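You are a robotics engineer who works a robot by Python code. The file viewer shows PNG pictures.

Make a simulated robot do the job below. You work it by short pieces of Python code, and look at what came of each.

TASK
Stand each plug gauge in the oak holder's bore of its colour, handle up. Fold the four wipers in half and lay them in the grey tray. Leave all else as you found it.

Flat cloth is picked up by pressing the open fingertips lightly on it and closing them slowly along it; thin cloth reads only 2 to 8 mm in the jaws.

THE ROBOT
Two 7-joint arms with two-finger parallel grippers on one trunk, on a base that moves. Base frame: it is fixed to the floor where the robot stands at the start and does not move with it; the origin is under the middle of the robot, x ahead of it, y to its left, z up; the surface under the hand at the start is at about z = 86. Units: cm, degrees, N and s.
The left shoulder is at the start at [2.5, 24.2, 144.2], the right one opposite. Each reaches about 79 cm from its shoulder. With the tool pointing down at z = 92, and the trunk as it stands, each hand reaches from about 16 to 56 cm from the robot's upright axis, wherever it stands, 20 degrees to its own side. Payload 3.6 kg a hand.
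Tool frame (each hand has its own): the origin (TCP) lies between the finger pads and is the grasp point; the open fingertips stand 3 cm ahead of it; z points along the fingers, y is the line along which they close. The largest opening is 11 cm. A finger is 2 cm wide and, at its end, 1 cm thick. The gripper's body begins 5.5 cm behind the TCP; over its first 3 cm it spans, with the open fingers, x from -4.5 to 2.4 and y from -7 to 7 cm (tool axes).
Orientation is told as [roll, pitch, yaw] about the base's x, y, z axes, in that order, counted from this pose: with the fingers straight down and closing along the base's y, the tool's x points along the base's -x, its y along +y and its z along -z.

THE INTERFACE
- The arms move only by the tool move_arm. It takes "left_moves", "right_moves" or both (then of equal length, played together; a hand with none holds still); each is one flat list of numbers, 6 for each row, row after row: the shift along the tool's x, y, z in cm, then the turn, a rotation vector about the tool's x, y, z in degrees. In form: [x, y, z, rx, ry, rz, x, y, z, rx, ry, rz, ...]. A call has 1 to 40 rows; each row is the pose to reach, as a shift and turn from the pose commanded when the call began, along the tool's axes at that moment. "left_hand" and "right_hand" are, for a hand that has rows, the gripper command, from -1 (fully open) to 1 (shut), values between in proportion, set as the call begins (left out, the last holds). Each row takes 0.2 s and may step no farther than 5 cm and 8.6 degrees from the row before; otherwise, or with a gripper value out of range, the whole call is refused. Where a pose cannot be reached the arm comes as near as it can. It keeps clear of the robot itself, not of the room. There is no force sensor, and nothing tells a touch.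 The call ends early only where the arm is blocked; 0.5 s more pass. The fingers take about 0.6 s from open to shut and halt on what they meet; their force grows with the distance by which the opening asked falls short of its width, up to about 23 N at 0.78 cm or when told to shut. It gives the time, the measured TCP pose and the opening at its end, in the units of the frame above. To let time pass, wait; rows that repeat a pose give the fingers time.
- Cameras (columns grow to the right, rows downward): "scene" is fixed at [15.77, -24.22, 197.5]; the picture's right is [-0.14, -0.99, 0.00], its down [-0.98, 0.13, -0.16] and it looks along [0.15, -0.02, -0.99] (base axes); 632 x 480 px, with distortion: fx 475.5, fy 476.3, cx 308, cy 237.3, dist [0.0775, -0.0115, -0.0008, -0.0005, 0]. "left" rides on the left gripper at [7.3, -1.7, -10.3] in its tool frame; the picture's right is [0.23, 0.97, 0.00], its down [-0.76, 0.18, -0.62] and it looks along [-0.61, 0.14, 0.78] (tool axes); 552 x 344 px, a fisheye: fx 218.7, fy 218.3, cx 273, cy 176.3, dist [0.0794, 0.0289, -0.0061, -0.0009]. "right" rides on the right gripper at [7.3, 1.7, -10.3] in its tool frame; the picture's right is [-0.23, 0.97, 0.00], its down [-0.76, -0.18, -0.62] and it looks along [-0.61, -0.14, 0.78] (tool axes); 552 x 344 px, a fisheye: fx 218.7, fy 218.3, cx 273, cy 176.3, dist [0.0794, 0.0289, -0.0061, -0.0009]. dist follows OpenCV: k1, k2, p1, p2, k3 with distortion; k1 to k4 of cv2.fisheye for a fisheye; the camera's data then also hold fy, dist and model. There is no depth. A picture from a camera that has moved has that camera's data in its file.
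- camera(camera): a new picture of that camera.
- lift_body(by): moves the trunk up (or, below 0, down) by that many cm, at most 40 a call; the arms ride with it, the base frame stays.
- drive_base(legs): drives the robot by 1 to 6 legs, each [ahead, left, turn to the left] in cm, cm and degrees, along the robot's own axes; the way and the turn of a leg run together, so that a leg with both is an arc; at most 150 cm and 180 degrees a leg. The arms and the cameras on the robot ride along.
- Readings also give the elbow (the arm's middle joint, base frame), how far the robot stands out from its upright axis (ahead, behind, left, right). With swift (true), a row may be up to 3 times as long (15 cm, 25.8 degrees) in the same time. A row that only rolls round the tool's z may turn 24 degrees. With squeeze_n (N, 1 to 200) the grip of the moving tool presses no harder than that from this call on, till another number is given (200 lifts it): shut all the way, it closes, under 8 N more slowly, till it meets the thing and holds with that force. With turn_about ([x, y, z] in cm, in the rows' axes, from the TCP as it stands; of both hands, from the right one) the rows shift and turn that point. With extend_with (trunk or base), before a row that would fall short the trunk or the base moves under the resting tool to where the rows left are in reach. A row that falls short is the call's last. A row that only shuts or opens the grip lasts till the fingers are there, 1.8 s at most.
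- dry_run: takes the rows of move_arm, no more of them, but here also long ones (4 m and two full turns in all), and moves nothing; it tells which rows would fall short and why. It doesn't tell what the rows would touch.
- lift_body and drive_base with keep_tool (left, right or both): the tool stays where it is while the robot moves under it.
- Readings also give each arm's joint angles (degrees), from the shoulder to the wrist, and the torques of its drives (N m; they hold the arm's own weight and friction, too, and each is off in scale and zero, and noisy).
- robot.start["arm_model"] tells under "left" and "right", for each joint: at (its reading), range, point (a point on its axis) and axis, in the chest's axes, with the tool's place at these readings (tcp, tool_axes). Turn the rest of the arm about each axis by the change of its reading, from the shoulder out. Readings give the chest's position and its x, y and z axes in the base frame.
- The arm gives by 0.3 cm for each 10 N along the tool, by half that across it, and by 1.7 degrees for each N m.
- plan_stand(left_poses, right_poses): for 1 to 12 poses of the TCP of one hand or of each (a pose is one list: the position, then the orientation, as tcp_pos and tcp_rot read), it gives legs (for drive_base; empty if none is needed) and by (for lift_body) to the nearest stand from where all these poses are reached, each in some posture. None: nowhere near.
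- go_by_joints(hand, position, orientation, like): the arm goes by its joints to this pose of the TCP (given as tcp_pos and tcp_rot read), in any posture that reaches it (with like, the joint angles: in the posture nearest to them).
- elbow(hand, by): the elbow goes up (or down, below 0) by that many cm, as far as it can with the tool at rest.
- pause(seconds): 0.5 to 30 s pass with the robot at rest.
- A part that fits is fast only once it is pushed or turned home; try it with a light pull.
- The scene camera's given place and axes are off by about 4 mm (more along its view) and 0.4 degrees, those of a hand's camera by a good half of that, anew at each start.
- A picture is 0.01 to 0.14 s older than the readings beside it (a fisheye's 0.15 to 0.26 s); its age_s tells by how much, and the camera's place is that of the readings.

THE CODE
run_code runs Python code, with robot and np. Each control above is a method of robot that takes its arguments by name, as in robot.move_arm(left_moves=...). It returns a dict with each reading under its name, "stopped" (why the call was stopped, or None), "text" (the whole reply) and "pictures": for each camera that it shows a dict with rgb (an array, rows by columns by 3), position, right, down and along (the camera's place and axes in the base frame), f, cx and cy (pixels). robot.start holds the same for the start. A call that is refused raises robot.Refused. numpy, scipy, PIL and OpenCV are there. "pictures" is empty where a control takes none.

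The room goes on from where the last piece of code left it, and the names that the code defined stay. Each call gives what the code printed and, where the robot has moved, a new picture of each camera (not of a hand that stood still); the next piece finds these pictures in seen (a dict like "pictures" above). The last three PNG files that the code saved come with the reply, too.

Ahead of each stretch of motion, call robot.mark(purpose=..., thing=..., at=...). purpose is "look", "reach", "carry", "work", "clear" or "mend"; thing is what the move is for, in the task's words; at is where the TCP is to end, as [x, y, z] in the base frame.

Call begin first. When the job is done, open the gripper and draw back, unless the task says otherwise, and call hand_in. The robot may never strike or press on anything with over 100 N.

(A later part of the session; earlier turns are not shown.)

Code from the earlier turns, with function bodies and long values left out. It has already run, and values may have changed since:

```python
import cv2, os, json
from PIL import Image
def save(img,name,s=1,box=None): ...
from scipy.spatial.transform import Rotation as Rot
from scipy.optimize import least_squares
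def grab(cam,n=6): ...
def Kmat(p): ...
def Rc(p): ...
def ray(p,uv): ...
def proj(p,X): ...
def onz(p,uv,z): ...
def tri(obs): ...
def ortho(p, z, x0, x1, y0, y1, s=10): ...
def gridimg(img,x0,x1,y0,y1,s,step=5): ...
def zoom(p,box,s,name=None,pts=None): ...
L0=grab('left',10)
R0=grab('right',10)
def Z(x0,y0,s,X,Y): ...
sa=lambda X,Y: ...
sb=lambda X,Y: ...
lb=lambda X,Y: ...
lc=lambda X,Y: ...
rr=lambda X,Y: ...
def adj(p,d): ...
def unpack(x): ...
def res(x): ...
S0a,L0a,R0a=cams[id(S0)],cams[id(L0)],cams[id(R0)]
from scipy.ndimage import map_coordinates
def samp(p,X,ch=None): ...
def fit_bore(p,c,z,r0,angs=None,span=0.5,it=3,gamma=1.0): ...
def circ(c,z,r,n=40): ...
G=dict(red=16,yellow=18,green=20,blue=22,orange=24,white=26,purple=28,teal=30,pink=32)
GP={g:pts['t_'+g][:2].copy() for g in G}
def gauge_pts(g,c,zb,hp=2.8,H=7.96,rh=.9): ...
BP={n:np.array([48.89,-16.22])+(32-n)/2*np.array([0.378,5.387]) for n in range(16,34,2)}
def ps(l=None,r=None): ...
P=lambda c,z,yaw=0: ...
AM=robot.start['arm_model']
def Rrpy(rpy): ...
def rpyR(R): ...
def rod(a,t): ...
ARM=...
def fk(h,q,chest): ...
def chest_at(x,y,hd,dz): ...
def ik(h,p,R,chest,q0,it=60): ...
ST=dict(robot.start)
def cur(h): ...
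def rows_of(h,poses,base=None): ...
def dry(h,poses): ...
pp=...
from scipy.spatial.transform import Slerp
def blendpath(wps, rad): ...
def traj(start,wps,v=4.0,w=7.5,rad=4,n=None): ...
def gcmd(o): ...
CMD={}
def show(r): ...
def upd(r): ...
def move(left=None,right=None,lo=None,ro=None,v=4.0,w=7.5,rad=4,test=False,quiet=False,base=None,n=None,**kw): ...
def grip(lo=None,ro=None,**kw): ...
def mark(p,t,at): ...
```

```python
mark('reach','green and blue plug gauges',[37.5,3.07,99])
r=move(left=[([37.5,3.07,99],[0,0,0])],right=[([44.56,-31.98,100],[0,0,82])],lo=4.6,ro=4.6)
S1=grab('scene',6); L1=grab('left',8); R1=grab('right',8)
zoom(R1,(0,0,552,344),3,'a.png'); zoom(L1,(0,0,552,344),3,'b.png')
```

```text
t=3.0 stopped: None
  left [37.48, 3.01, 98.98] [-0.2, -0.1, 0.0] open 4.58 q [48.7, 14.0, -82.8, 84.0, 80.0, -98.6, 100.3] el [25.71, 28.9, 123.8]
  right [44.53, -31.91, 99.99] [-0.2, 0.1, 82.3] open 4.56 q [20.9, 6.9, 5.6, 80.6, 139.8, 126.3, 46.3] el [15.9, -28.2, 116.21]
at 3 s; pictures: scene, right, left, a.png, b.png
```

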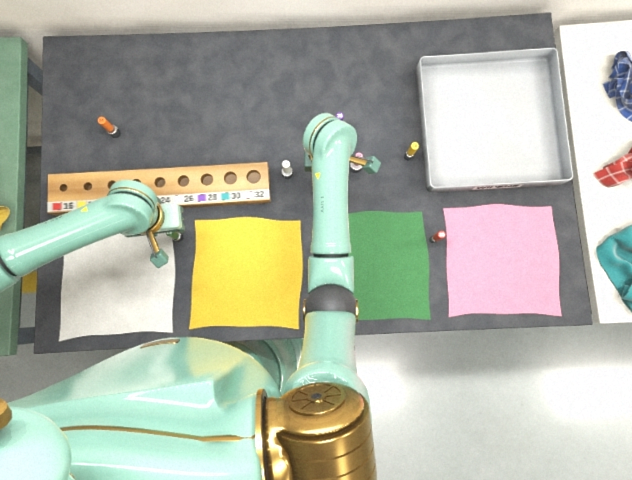

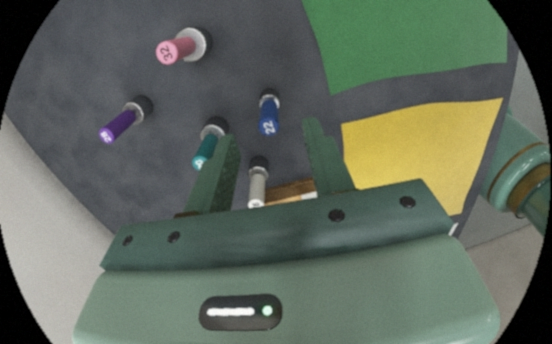

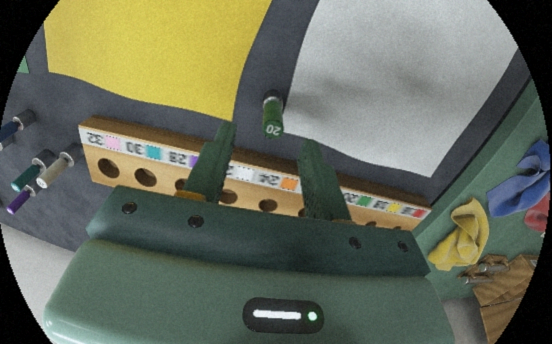

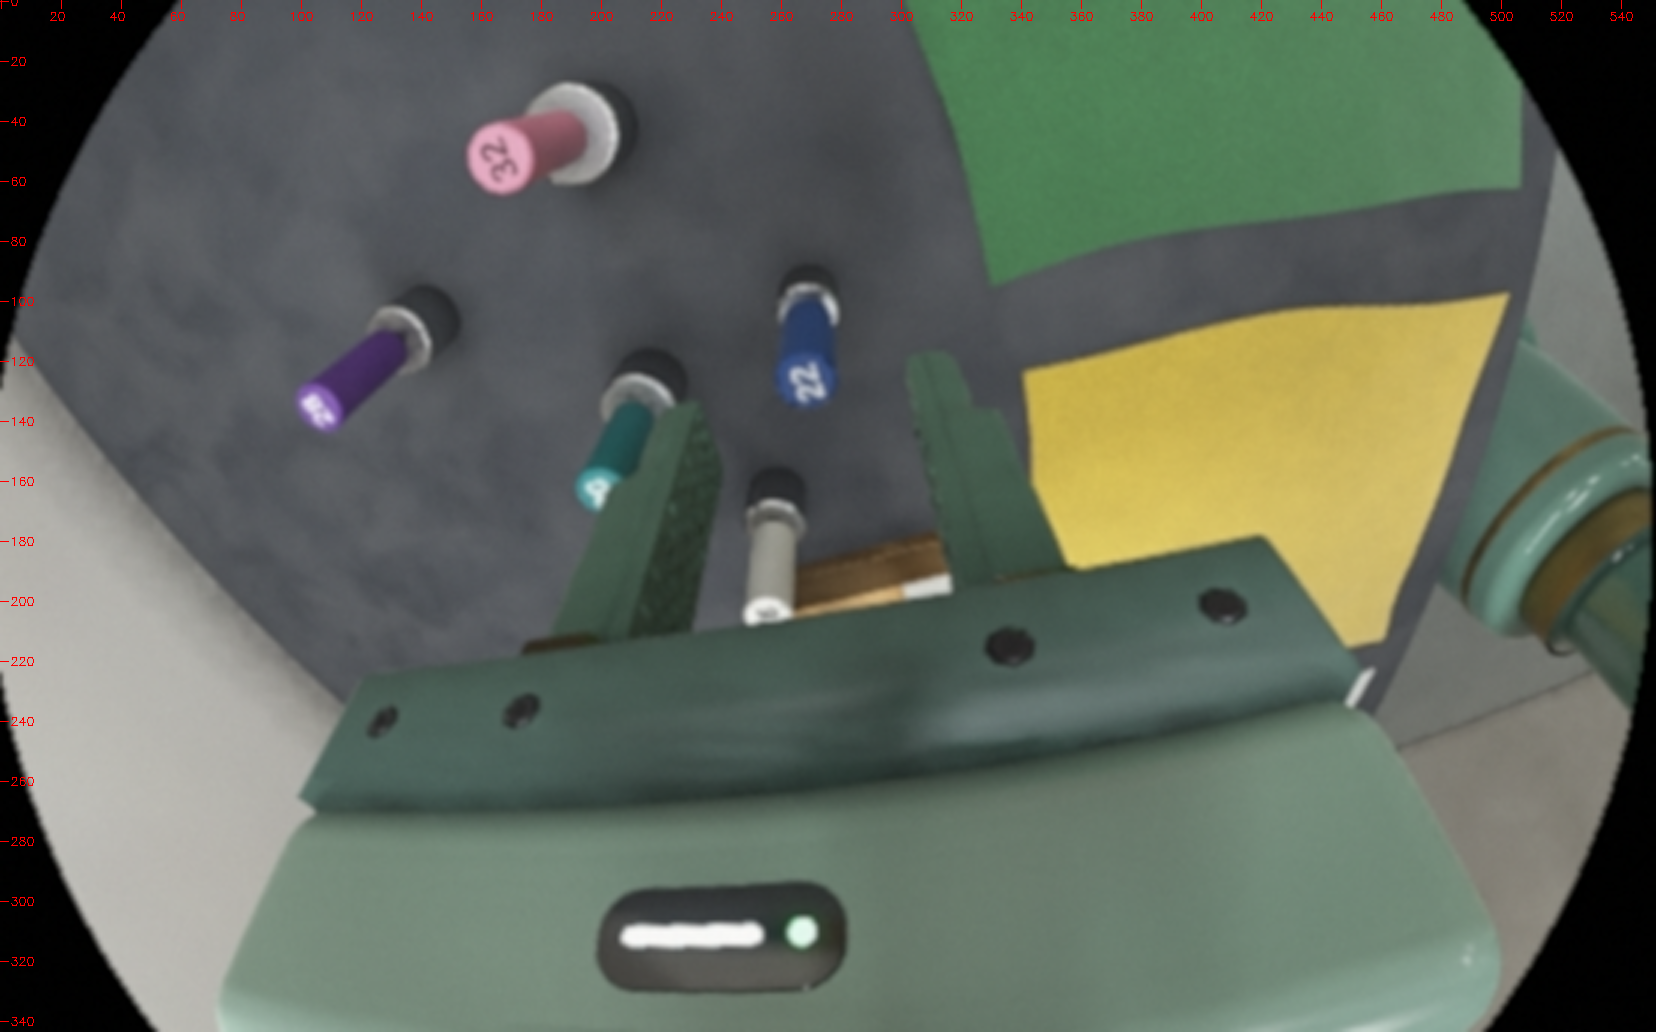

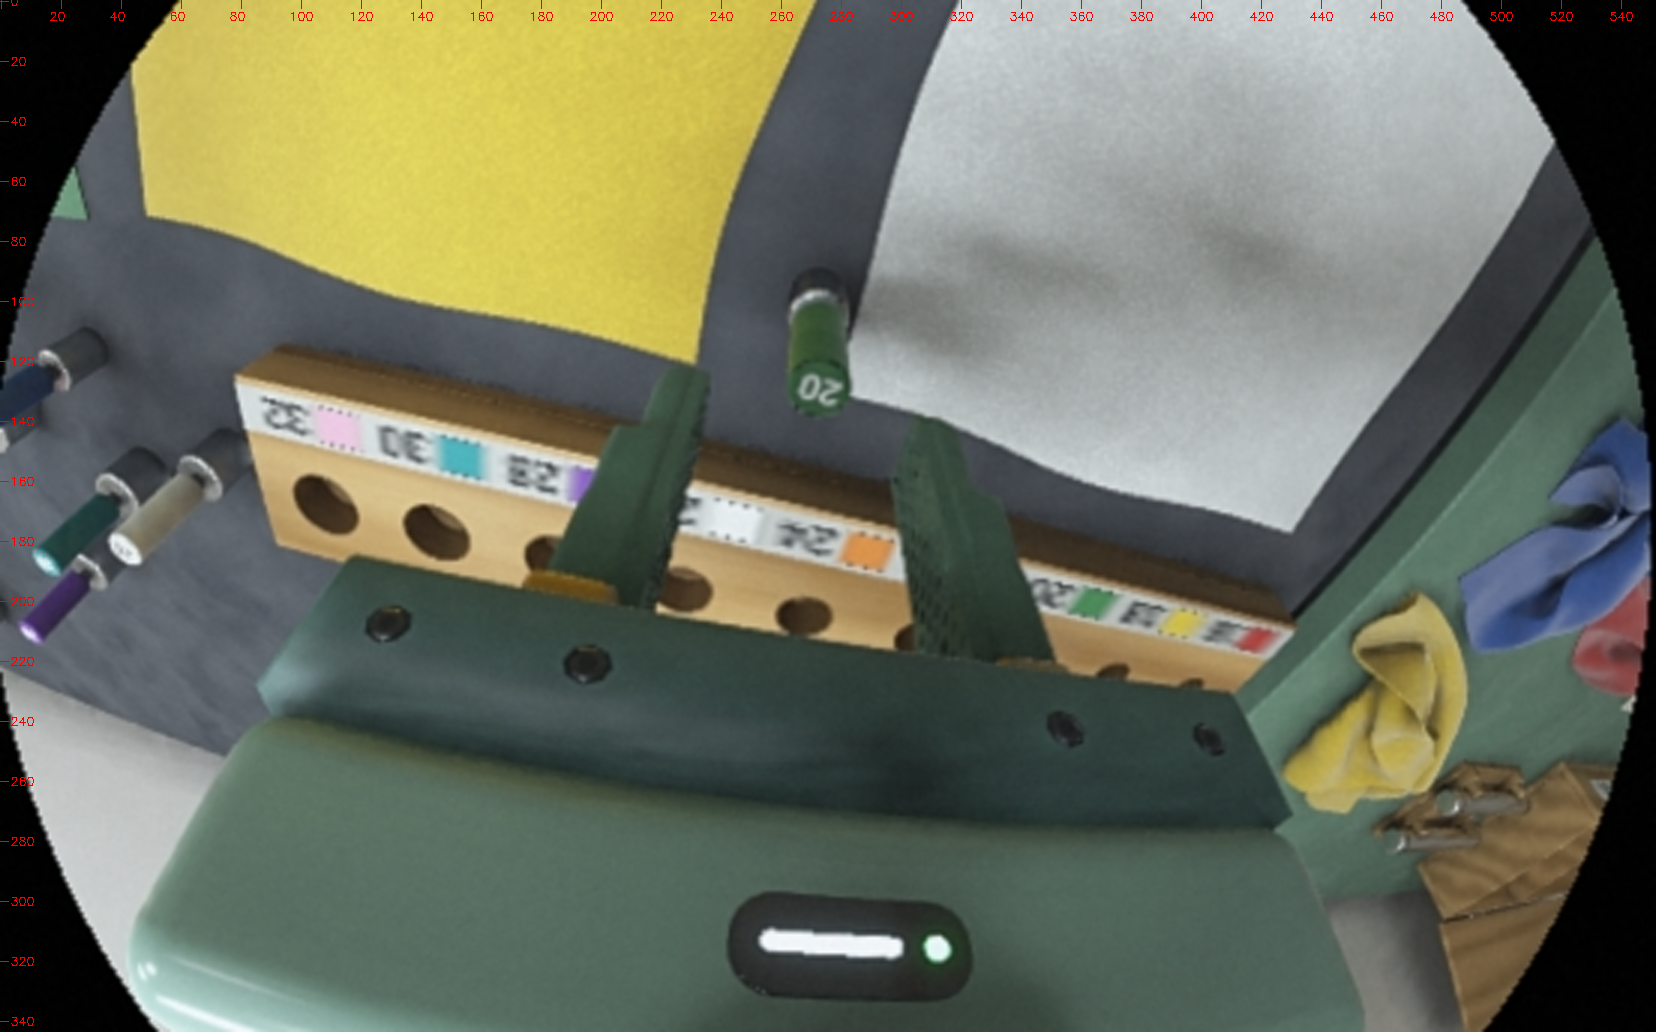

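```python
def sideview(p,c,u0,u1,z0,z1,s=12):
    d=np.array([c[0],c[1]])-p['position'][:2]; d/=np.linalg.norm(d); e=np.array([d[1],-d[0]])
    us=u0+(np.arange(int((u1-u0)*s))+.5)/s; zs=z1-(np.arange(int((z1-z0)*s))+.5)/s
    ZZ,UU=np.meshgrid(zs,us,indexing='ij')
    uv=proj(p,np.c_[c[0]+UU.ravel()*e[0],c[1]+UU.ravel()*e[1],ZZ.ravel()]).astype(np.float32)
    img=cv2.remap(p['rgb'],uv[:,0].reshape(ZZ.shape),uv[:,1].reshape(ZZ.shape),cv2.INTER_CUBIC)
    img=(255*(img/255.)**.7).astype(np.uint8); print(e)
    return gridimg(img,z0,z1,-u1,-u0,s)
Image.fromarray(sideview(R1,(0,0),-35,35,50,125)).save('a.png')
zoom(R1,(440,80,552,300),5,'b.png')
```

```text
[0.68073296 0.73253166]
at 3 s; pictures: a.png, b.png
```

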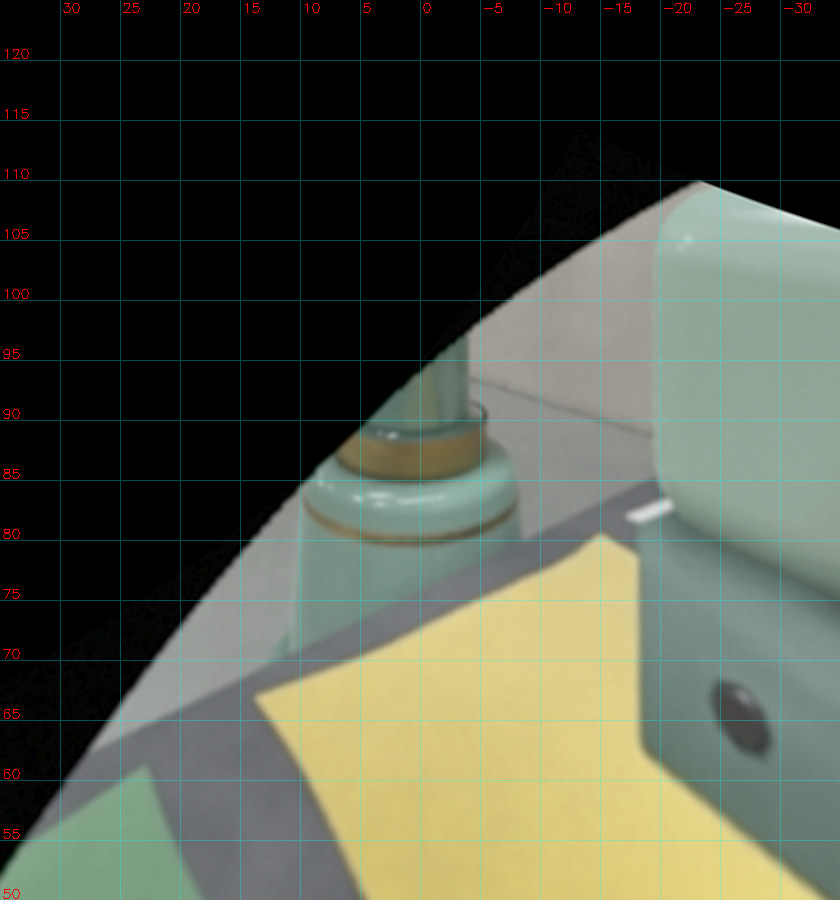

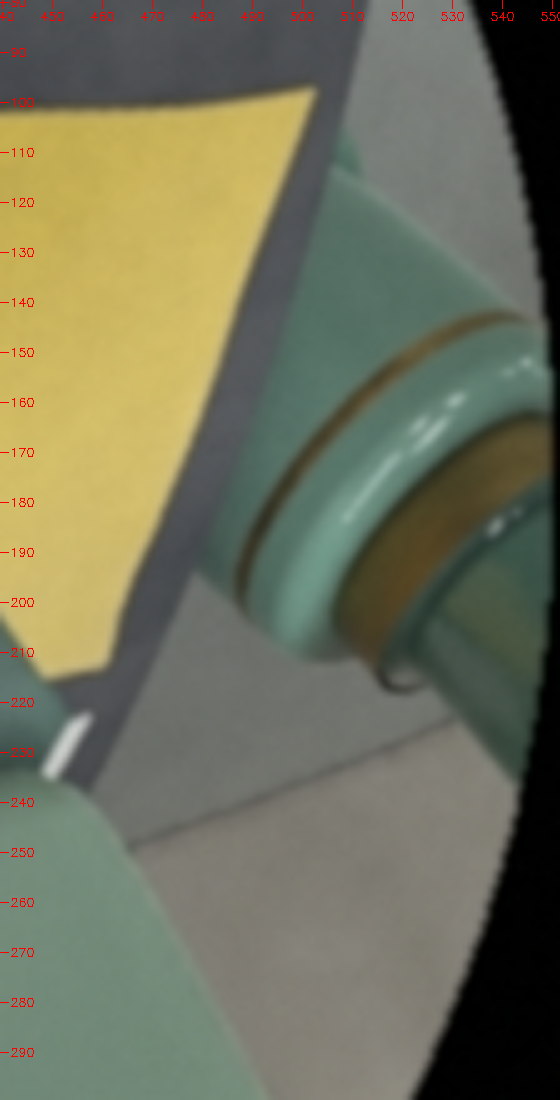

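```python
allp=np.concatenate([gauge_pts(g,GP[g],86.1) for g in G])
zoom(R1,(90,15,300,150),8,'a.png'); zoom(L1,(0,95,100,225),9,'b.png'); zoom(L1,(220,75,330,160),12,'c.png',proj(L1,allp))
```

```text
at 3 s; pictures: a.png, b.png, c.png
```

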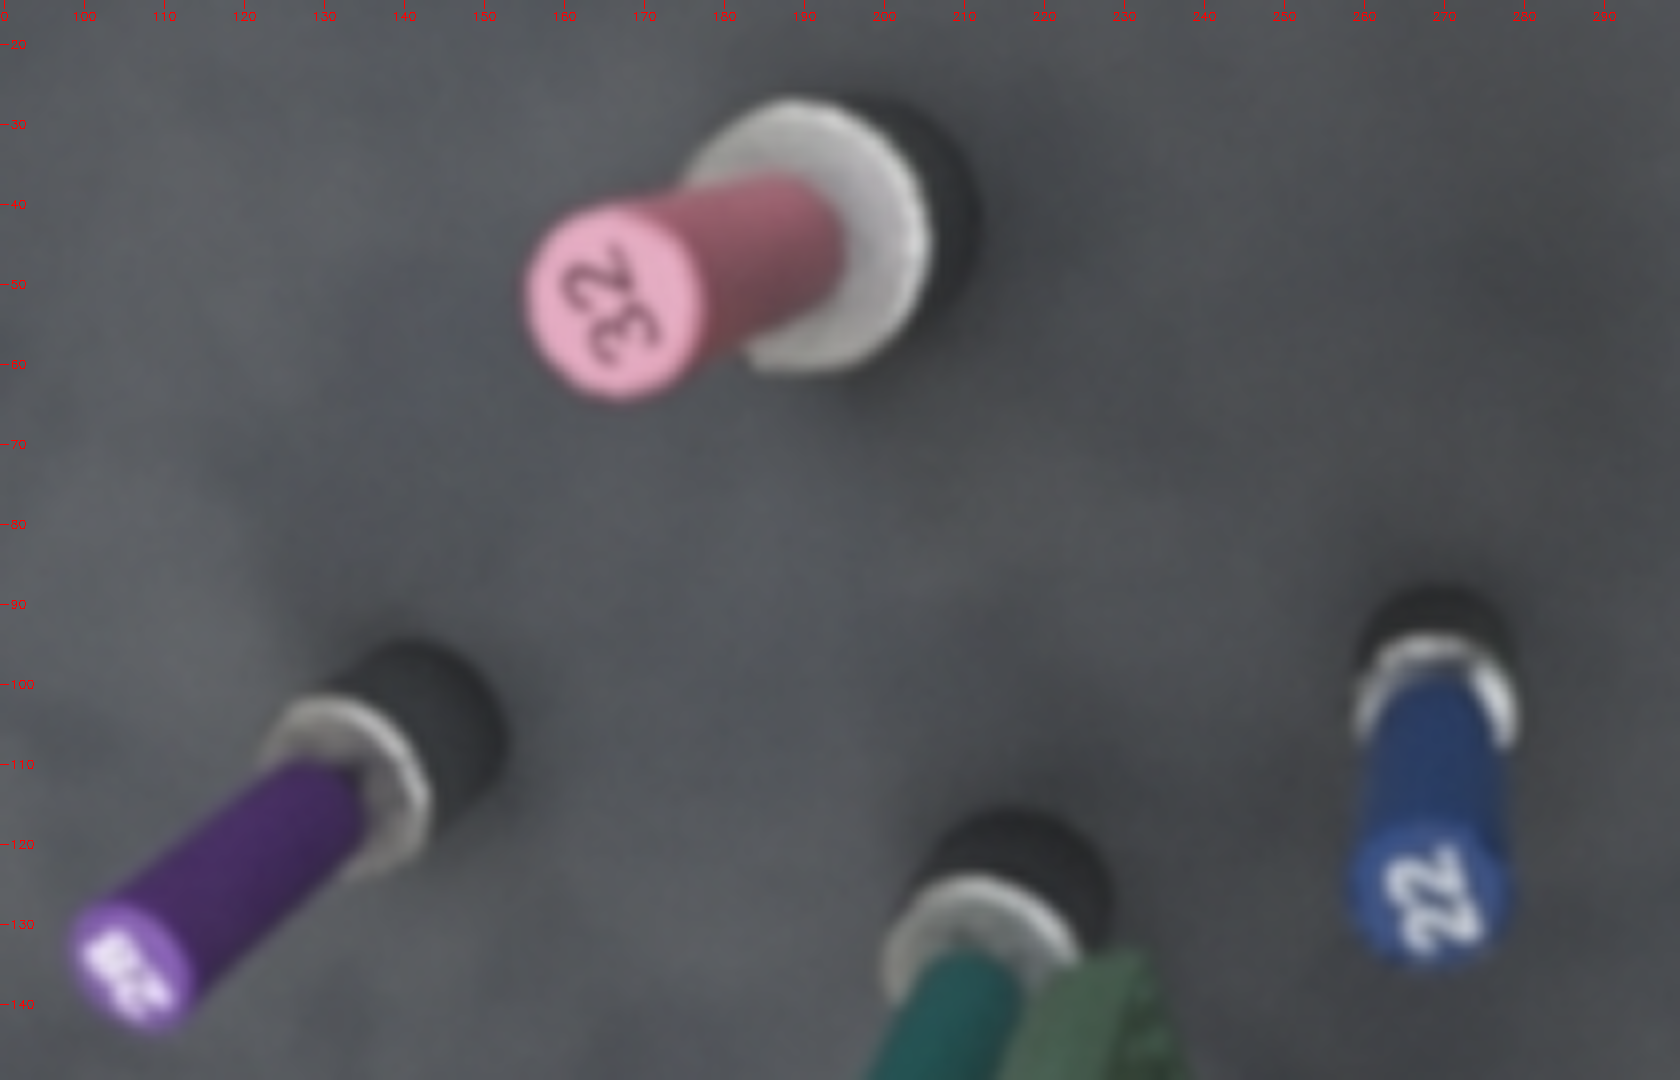

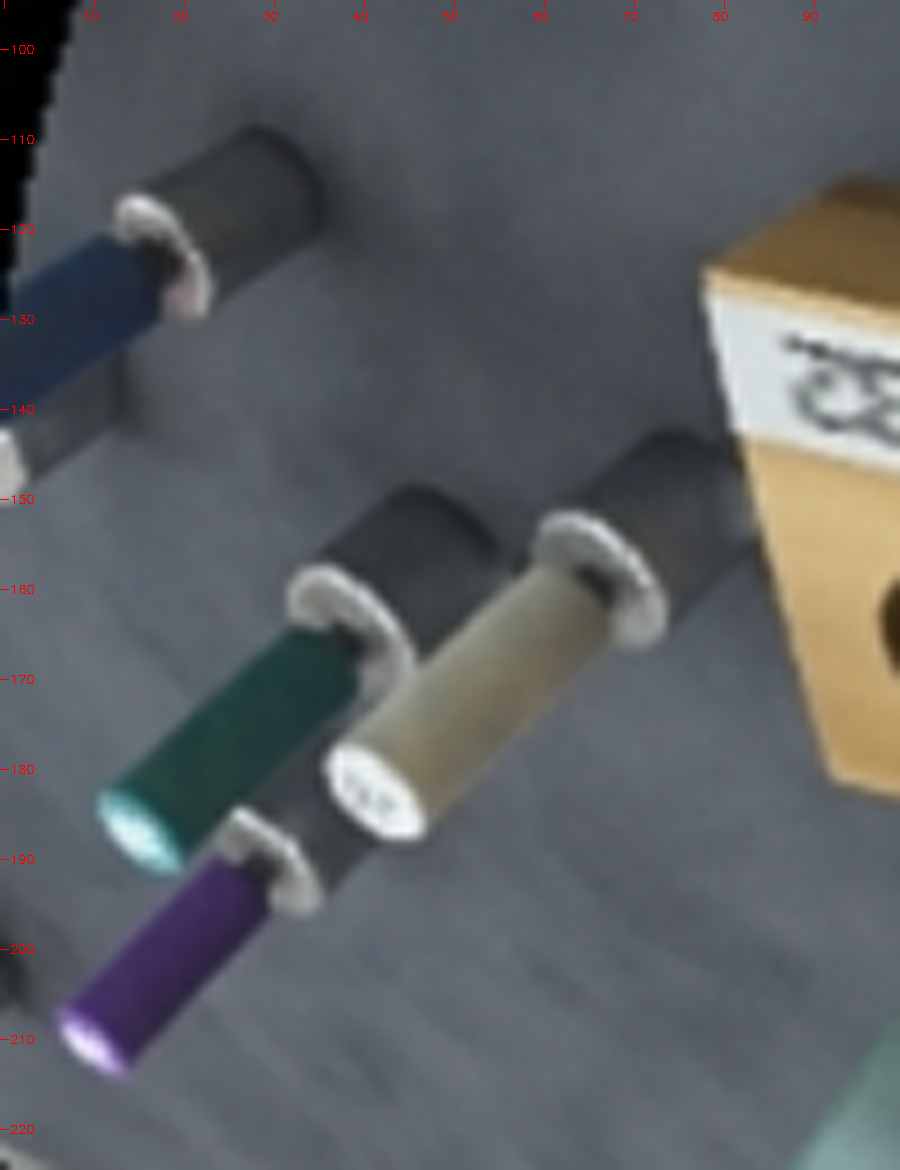

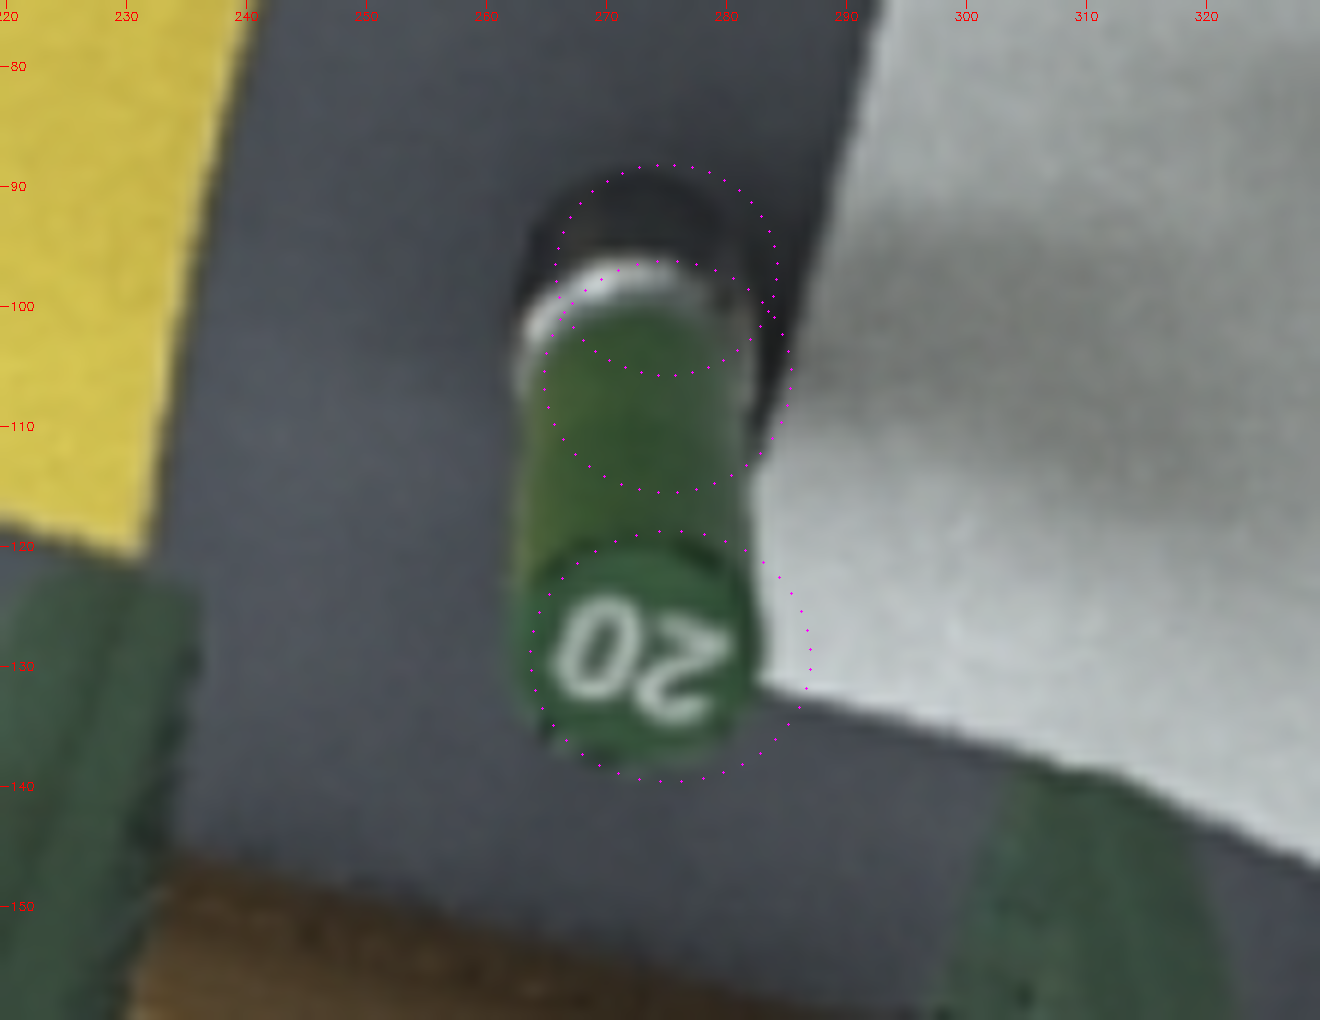

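```python
SH=dict(hp=2.75,H=8.0,rh=0.8,ch=0.2,hn=3.5)
def gmodel(p,g,b,ax,sh=None,parts='THPSB'):
    # contour points of a gauge (bottom centre b, axis ax) with outward 3D normals; only those the gauge itself leaves visible
    sh=sh or SH; r=G[g]/20; ax=ax/np.linalg.norm(ax); v=p['position']-b; hc=v@ax; e1=v-hc*ax; dc=np.linalg.norm(e1); e1/=dc; e2=np.cross(ax,e1)
    X=[];N=[];T=[]
    def add(a,rad,h,t):
        n=np.cos(a)*e1+np.sin(a)*e2; X.append(b+rad*n+h*ax); N.append(n); T.append(t)
    if 'T' in parts:
        for a in np.linspace(0,2*np.pi,28,endpoint=False): add(a,sh['rh'],sh['H'],'T')
    if 'H' in parts:
        a=np.arccos(sh['rh']/dc)
        for h in np.linspace(sh['hn']+1.0,sh['H']-.4,8): add(a,sh['rh'],h,'H'); add(-a,sh['rh'],h,'H')
    if 'P' in parts:
        for a in np.radians(np.linspace(-95,95,27)): add(a,r,sh['hp'],'P')
    if 'S' in parts:
        a=np.arccos(r/dc)
        for h in np.linspace(sh['ch']+.2,sh['hp']-.6,5): add(a,r,h,'S'); add(-a,r,h,'S')
    if 'B' in parts:
        for a in np.radians(np.linspace(-72,72,19)): add(a,r,sh['ch'],'B')
    return np.array(X),np.array(N),np.array(T)
def normals2d(p,X,N,ax,T):
    tan=np.where(np.isin(T,['H','S'])[:,None],ax[None],np.cross(ax,N))
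    u=proj(p,X); t=proj(p,X+.01*tan)-u; t/=np.linalg.norm(t,axis=1)[:,None]; n=np.c_[t[:,1],-t[:,0]]
    o=proj(p,X+.01*N)-u; n*=np.sign((n*o).sum(1))[:,None]; return u,n
def edges(p,u,n,span,sign=None):
    im=p['f32']; t=np.arange(-span-1,span+1.01,.25); U=u[:,None]+t[None,:,None]*n[:,None]
    c=np.stack([map_coordinates(im[:,:,k],[U[...,1],U[...,0]],order=3,mode='nearest') for k in range(3)],-1)
    c=(c/255)**1.6
    d=c[:,4:]-c[:,:-4]; tt=t[2:-2]; m=np.linalg.norm(d,axis=2)
    if sign is not None: m=np.where((sign[:,None]==0)|(np.sign(d.sum(2))==sign[:,None]),m,0)
    mw=m*np.exp(-(tt/(1.5*span))**2); j=np.clip(np.argmax(mw,1),1,len(tt)-2); i=np.arange(len(u))
    a,b,e=m[i,j-1],m[i,j],m[i,j+1]; o=np.clip(.5*(a-e)/(a-2*b+e-1e-9),-1,1)
    ok=(b>=a)&(b>=e)&(np.abs(tt[j])<=span)
    return u+n*(tt[j]+o*.25)[:,None],b*ok
def fit_gauge(p,g,b0,ax0=(0,0,1.),sz=.3,st=.3,parts='THPSB',spans=(3,2,1.5),mask=None,free=None):
    b0=np.array(b0,float); ax0=np.array(ax0,float); v=np.zeros(5+(len(free) if free else 0))
    def un(v):
        sh=dict(SH)
        for i,k in enumerate(free or []): sh[k]=SH[k]+v[5+i]
        return b0+v[:3],ax0+np.radians([v[3],v[4],0]),sh
    for span in spans:
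        b,ax,sh=un(v); X,N,T=gmodel(p,g,b,ax,sh,parts); u,n=normals2d(p,X,N,ax,T)
        E,m=edges(p,u,n,span,np.where(T=='P',-1,0)); w=np.clip(m/.03,0,1)*(m>.008)
        if mask is not None: w=w*mask(X)
        def f(v):
            b,ax,sh=un(v); X,_,_=gmodel(p,g,b,ax,sh,parts)
            return np.r_[w*((proj(p,X)-E)*n).sum(1)/.5,v[2]/sz,v[3:5]/st,v[5:]/.5]
        s=least_squares(f,v,loss='cauchy'); v=s.x
    b,ax,sh=un(v); rr_=((proj(p,gmodel(p,g,b,ax,sh,parts)[0])-E)*n).sum(1)
    return dict(b=b,ax=ax/np.linalg.norm(ax),sh=sh,uv=proj(p,gmodel(p,g,b,ax,sh)[0]),res={k:(round(float(np.median(rr_[(T==k)&(w>.3)])),2),int(((T==k)&(w>.3)).sum())) for k in parts if ((T==k)&(w>.3)).any()})
fits=[]
for p,g in ((R1,'pink'),(R1,'purple'),(R1,'blue'),(L1,'green'),(L1,'white'),(L1,'teal'),(L0,'white'),(L0,'blue'),(R0,'red')):
    f=fit_gauge(p,g,np.r_[GP[g],86.1],spans=(4,3,2,1.5),sz=.15,st=.15,free=['hp','H','rh','ch']); fits.append((p,f))
    print(g,np.round(f['b'],2),np.round(f['b'][:2]-GP[g],2),{k:round(a,2) for k,a in f['sh'].items()},f['res'])
def finger_pts(h,op,pose=None):
    p0,R=pose or cur(h); L=[]
    for s in (-1,1):
        for xx in (-1,1):
            for zz in np.arange(-4,3.01,.5): L.append([xx,s*op/2,zz])
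        for xx in np.linspace(-1,1,9): L.append([xx,s*op/2,3]); L.append([xx,s*(op/2+1),3])
    return p0+np.array(L)@R.T
zoom(R1,(150,15,370,220),6,'a.png',np.r_[proj(R1,finger_pts('right',4.56)),fits[0][1]['uv'],fits[2][1]['uv']])
zoom(L1,(170,75,370,230),7,'b.png',np.r_[proj(L1,finger_pts('left',4.58)),fits[3][1]['uv']])
```

```text
pink [ 49.12 -40.64  86.09] [ 0.15 -0.01] {'hp': np.float64(3.91), 'H': np.float64(7.16), 'rh': np.float64(0.75), 'ch': np.float64(0.16), 'hn': 3.5} {'T': (0.1, 7), 'H': (0.03, 2), 'P': (0.0, 3), 'S': (0.2, 2), 'B': (-0.01, 6)}
purple [ 59.76 -37.23  86.07] [0.73 0.53] {'hp': np.float64(2.65), 'H': np.float64(7.82), 'rh': np.float64(0.81), 'ch': np.float64(0.09), 'hn': 3.5} {'T': (0.05, 12), 'H': (-0.02, 8), 'P': (-0.0, 16), 'S': (0.0, 6), 'B': (0.02, 15)}
blue [ 45.09 -31.84  86.08] [0.54 0.13] {'hp': np.float64(2.64), 'H': np.float64(7.97), 'rh': np.float64(0.54), 'ch': np.float64(0.11), 'hn': 3.5} {'T': (-0.04, 5), 'H': (0.11, 2), 'P': (0.08, 12), 'S': (0.14, 1), 'B': (0.0, 10)}
green [37.53  2.73 86.09] [ 0.04 -0.33] {'hp': np.float64(2.83), 'H': np.float64(7.52), 'rh': np.float64(0.66), 'ch': np.float64(0.24), 'hn': 3.5} {'T': (0.01, 20), 'H': (0.08, 7), 'P': (-0.0, 19), 'S': (0.0, 6), 'B': (0.01, 16)}
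white [ 49.79 -24.65  86.09] [ 0.38 -0.54] {'hp': np.float64(2.73), 'H': np.float64(8.0), 'rh': np.float64(0.88), 'ch': np.float64(0.14), 'hn': 3.5} {'T': (-0.04, 23), 'H': (-0.03, 13), 'P': (-0.02, 27), 'S': (-0.09, 8), 'B': (-0.02, 10)}
teal [ 52.73 -32.33  86.01] [ 0.82 -1.25] {'hp': np.float64(2.45), 'H': np.float64(7.48), 'rh': np.float64(0.84), 'ch': np.float64(-0.22), 'hn': 3.5} {'T': (-0.05, 12), 'H': (0.06, 12), 'P': (0.04, 23), 'S': (1.56, 5), 'B': (-0.02, 11)}
white [ 49.85 -24.76  86.09] [ 0.44 -0.65] {'hp': np.float64(2.71), 'H': np.float64(7.95), 'rh': np.float64(0.86), 'ch': np.float64(0.19), 'hn': 3.5} {'T': (0.03, 26), 'H': (-0.05, 13), 'P': (-0.0, 24), 'S': (-0.02, 7), 'B': (0.02, 18)}
blue [ 44.95 -32.64  86.11] [ 0.39 -0.67] {'hp': np.float64(2.77), 'H': np.float64(8.0), 'rh': np.float64(0.81), 'ch': np.float64(0.26), 'hn': 3.5} {'T': (0.13, 14), 'H': (-0.1, 13), 'P': (-0.02, 26), 'S': (-0.19, 7), 'B': (-0.0, 17)}
red [ 28.74 -55.58  86.1 ] [-0.09  0.27] {'hp': np.float64(2.8), 'H': np.float64(7.95), 'rh': np.float64(0.83), 'ch': np.float64(0.15), 'hn': 3.5} {'T': (-0.1, 11), 'H': (0.06, 15), 'P': (0.13, 14), 'S': (-0.08, 6), 'B': (0.01, 14)}
at 3 s; pictures: a.png, b.png
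```

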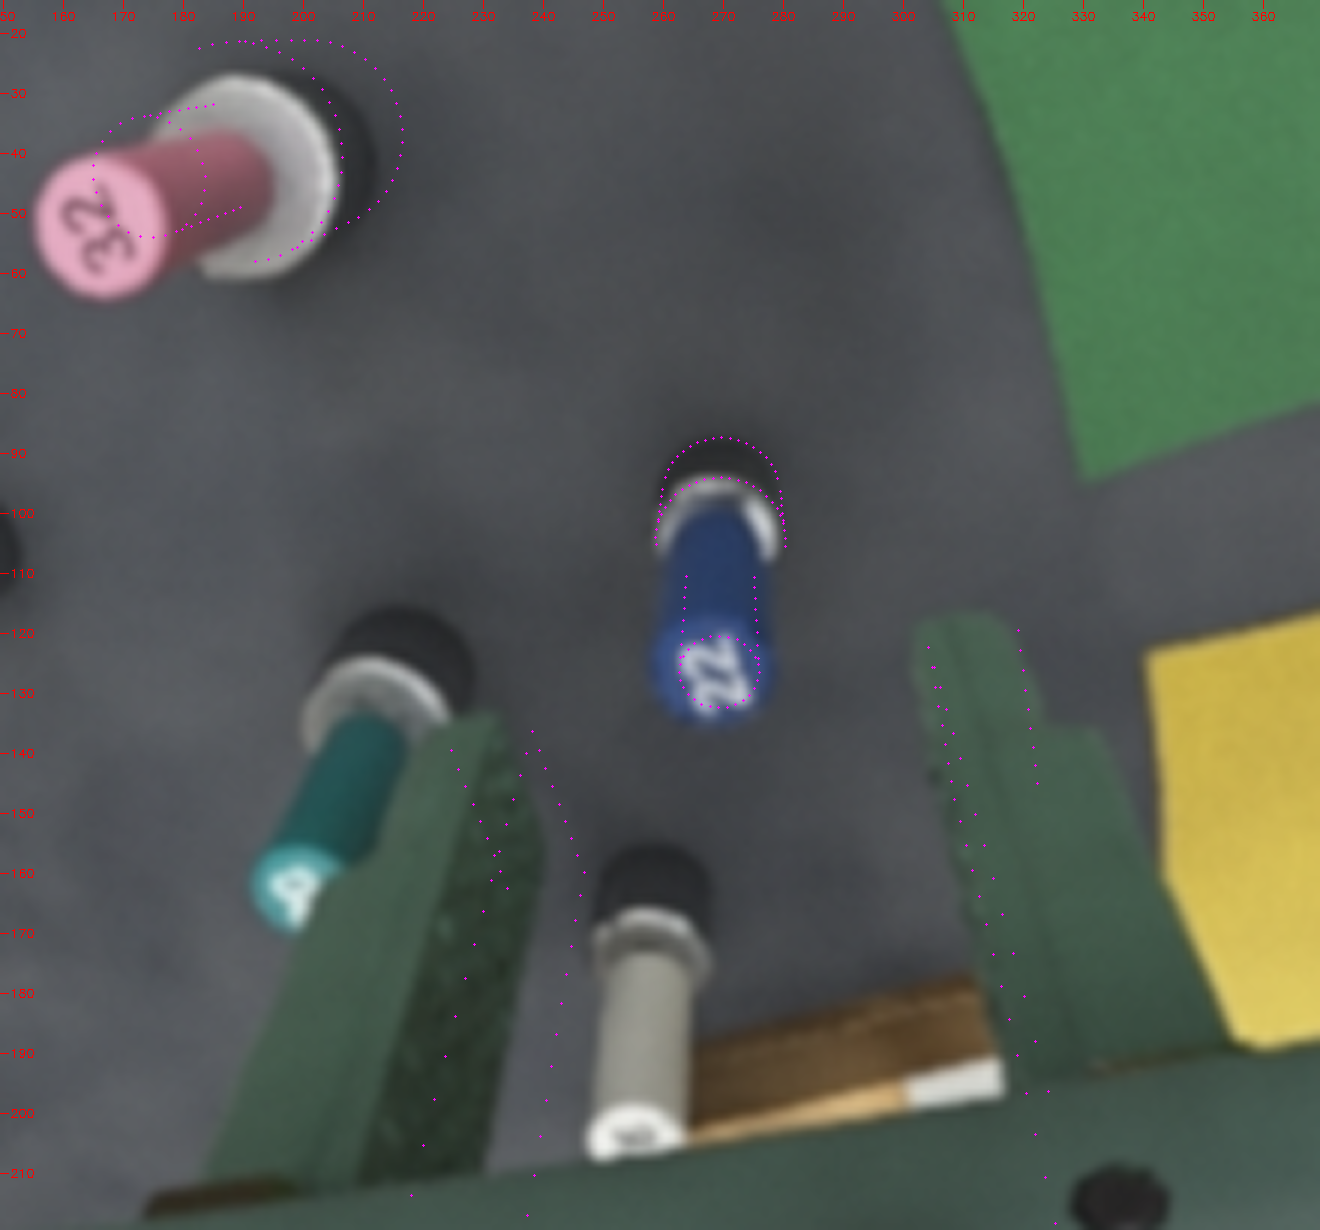

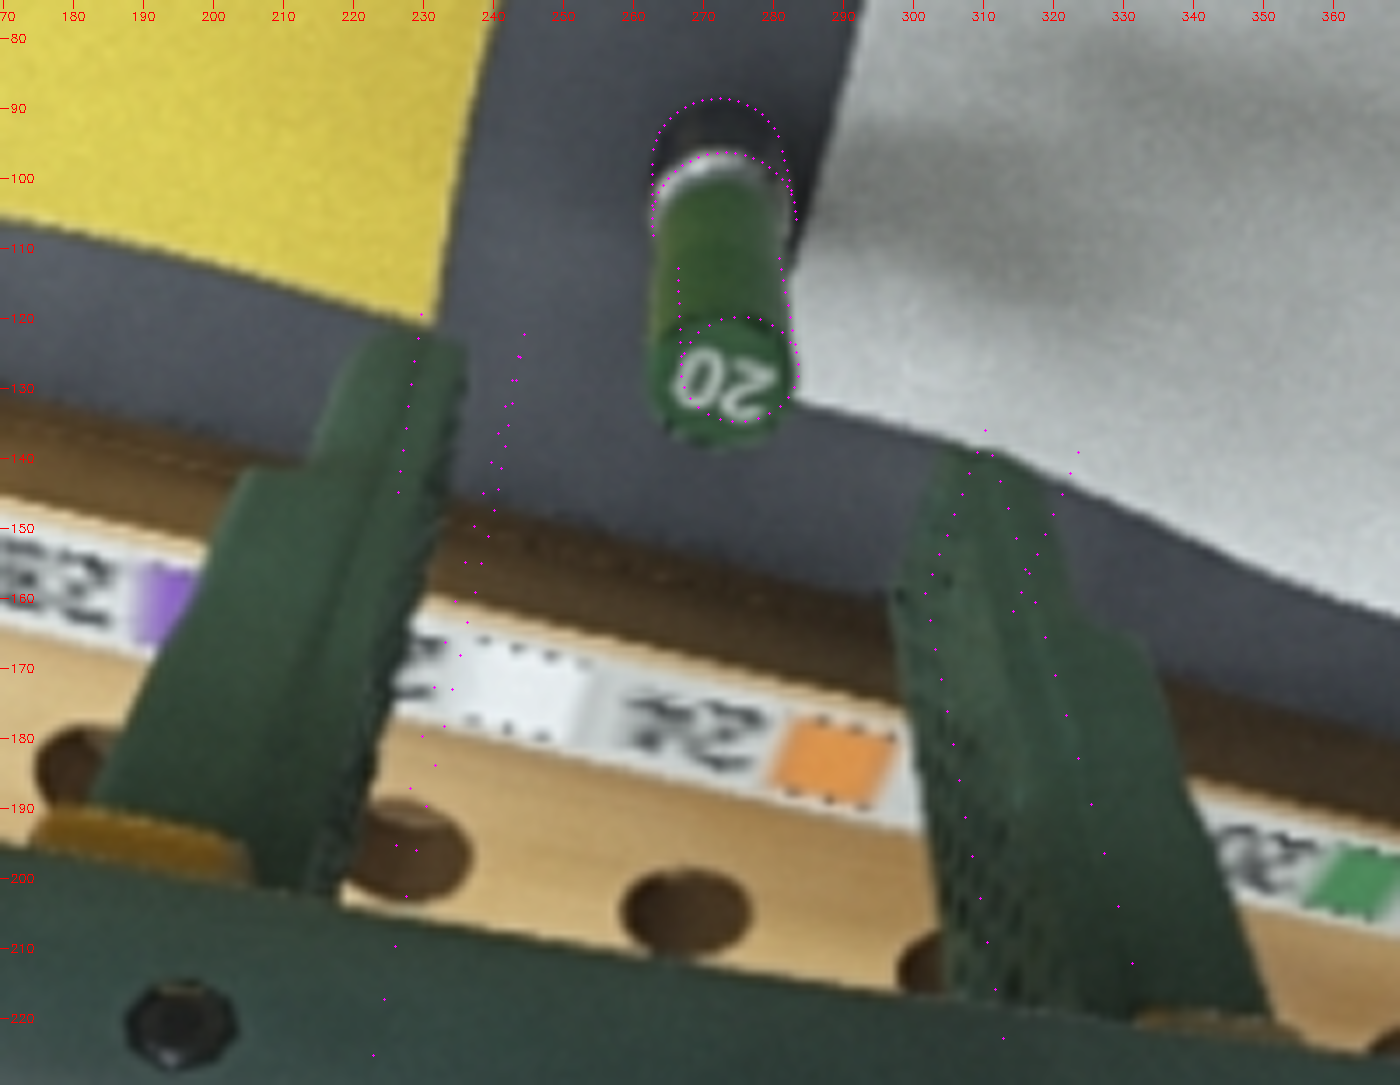

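```python
MOUNT={'left':(0.43,0.05),'right':(0.30,0.19)}
def camc(p,h):
    q=dict(p); a,b=MOUNT[h]; q['position']=p['position']+a*np.array(p['right'])+b*np.array(p['down']); return q
def hgrab(h,n=8): return camc(grab(h,n),h)
SH.update(hp=2.75,H=8.0,rh=0.82,ch=0.17)
def score(p,g,b,ax,parts,mask=None):
    X,N,T=gmodel(p,g,b,ax,None,parts); u,n=normals2d(p,X,N,ax,T); im=p['f32']
    s=lambda U:np.stack([map_coordinates(im[:,:,k],[U[:,1],U[:,0]],order=1,mode='nearest') for k in range(3)],-1)
    d=s(u+.8*n)-s(u-.8*n); m=np.linalg.norm(d,axis=1); m=np.where((T=='P')&(d.sum(1)>0),0,m)
    if mask is not None: m=m*mask(X)
    return np.minimum(m,40).__pow__(.7).sum()
def find_gauge(p,g,b0,rng=1.0,step=.08,parts='THPSB',ax=(0,0,1.),sz=.15,st=.15,mask=None):
    ax=np.array(ax,float); best=(-1,None); b0=np.array(b0,float)
    for dx in np.arange(-rng,rng+.01,step):
        for dy in np.arange(-rng,rng+.01,step):
            b=b0+[dx,dy,0]; s=score(p,g,b,ax,parts,mask)
            if s>best[0]: best=(s,b)
    return fit_gauge(p,g,best[1],ax,sz=sz,st=st,parts=parts,spans=(1.5,1.25,1.0),mask=mask)
L1c=camc(L1,'left'); R1c=camc(R1,'right'); fits=[]
for p,g in ((R1c,'pink'),(R1c,'purple'),(R1c,'blue'),(L1c,'green'),(L1c,'white')):
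    f=find_gauge(p,g,np.r_[GP[g],86.1]); fits.append(f); print(g,np.round(f['b'],2),np.round(f['b'][:2]-GP[g],2),np.round(np.degrees(f['ax'][:2]),2),f['res'])
zoom(R1c,(90,15,370,220),5,'a.png',np.r_[proj(R1c,finger_pts('right',4.56)),fits[0]['uv'],fits[1]['uv'],fits[2]['uv']])
zoom(L1c,(170,75,370,230),7,'b.png',np.r_[proj(L1c,finger_pts('left',4.58)),fits[3]['uv']])
```

```text
pink [ 49.58 -40.13  85.9 ] [0.61 0.5 ] [-0.02 -0.01] {'T': (0.06, 10), 'H': (-0.18, 7), 'P': (0.21, 11), 'B': (-0.1, 13)}
purple [ 59.64 -36.98  85.94] [0.61 0.78] [-0.03  0.05] {'T': (-0.04, 12), 'H': (-0.07, 11), 'P': (0.09, 18), 'S': (-0.05, 5), 'B': (-0.02, 14)}
blue [ 44.92 -31.62  86.07] [0.36 0.36] [ 0.02 -0.02] {'T': (0.04, 7), 'H': (0.36, 2), 'P': (-0.06, 8), 'S': (-0.34, 2), 'B': (0.07, 11)}
green [37.51  3.25 86.12] [0.02 0.18] [0.05 0.06] {'T': (0.23, 13), 'H': (-0.36, 8), 'P': (0.07, 17), 'S': (-0.04, 4), 'B': (-0.23, 11)}
white [ 49.71 -24.2   86.12] [ 0.3  -0.09] [-0.06 -0.  ] {'T': (-0.23, 19), 'H': (-0.31, 9), 'P': (0.01, 26), 'S': (-0.09, 9), 'B': (0.05, 9)}
at 3 s; pictures: a.png, b.png
```

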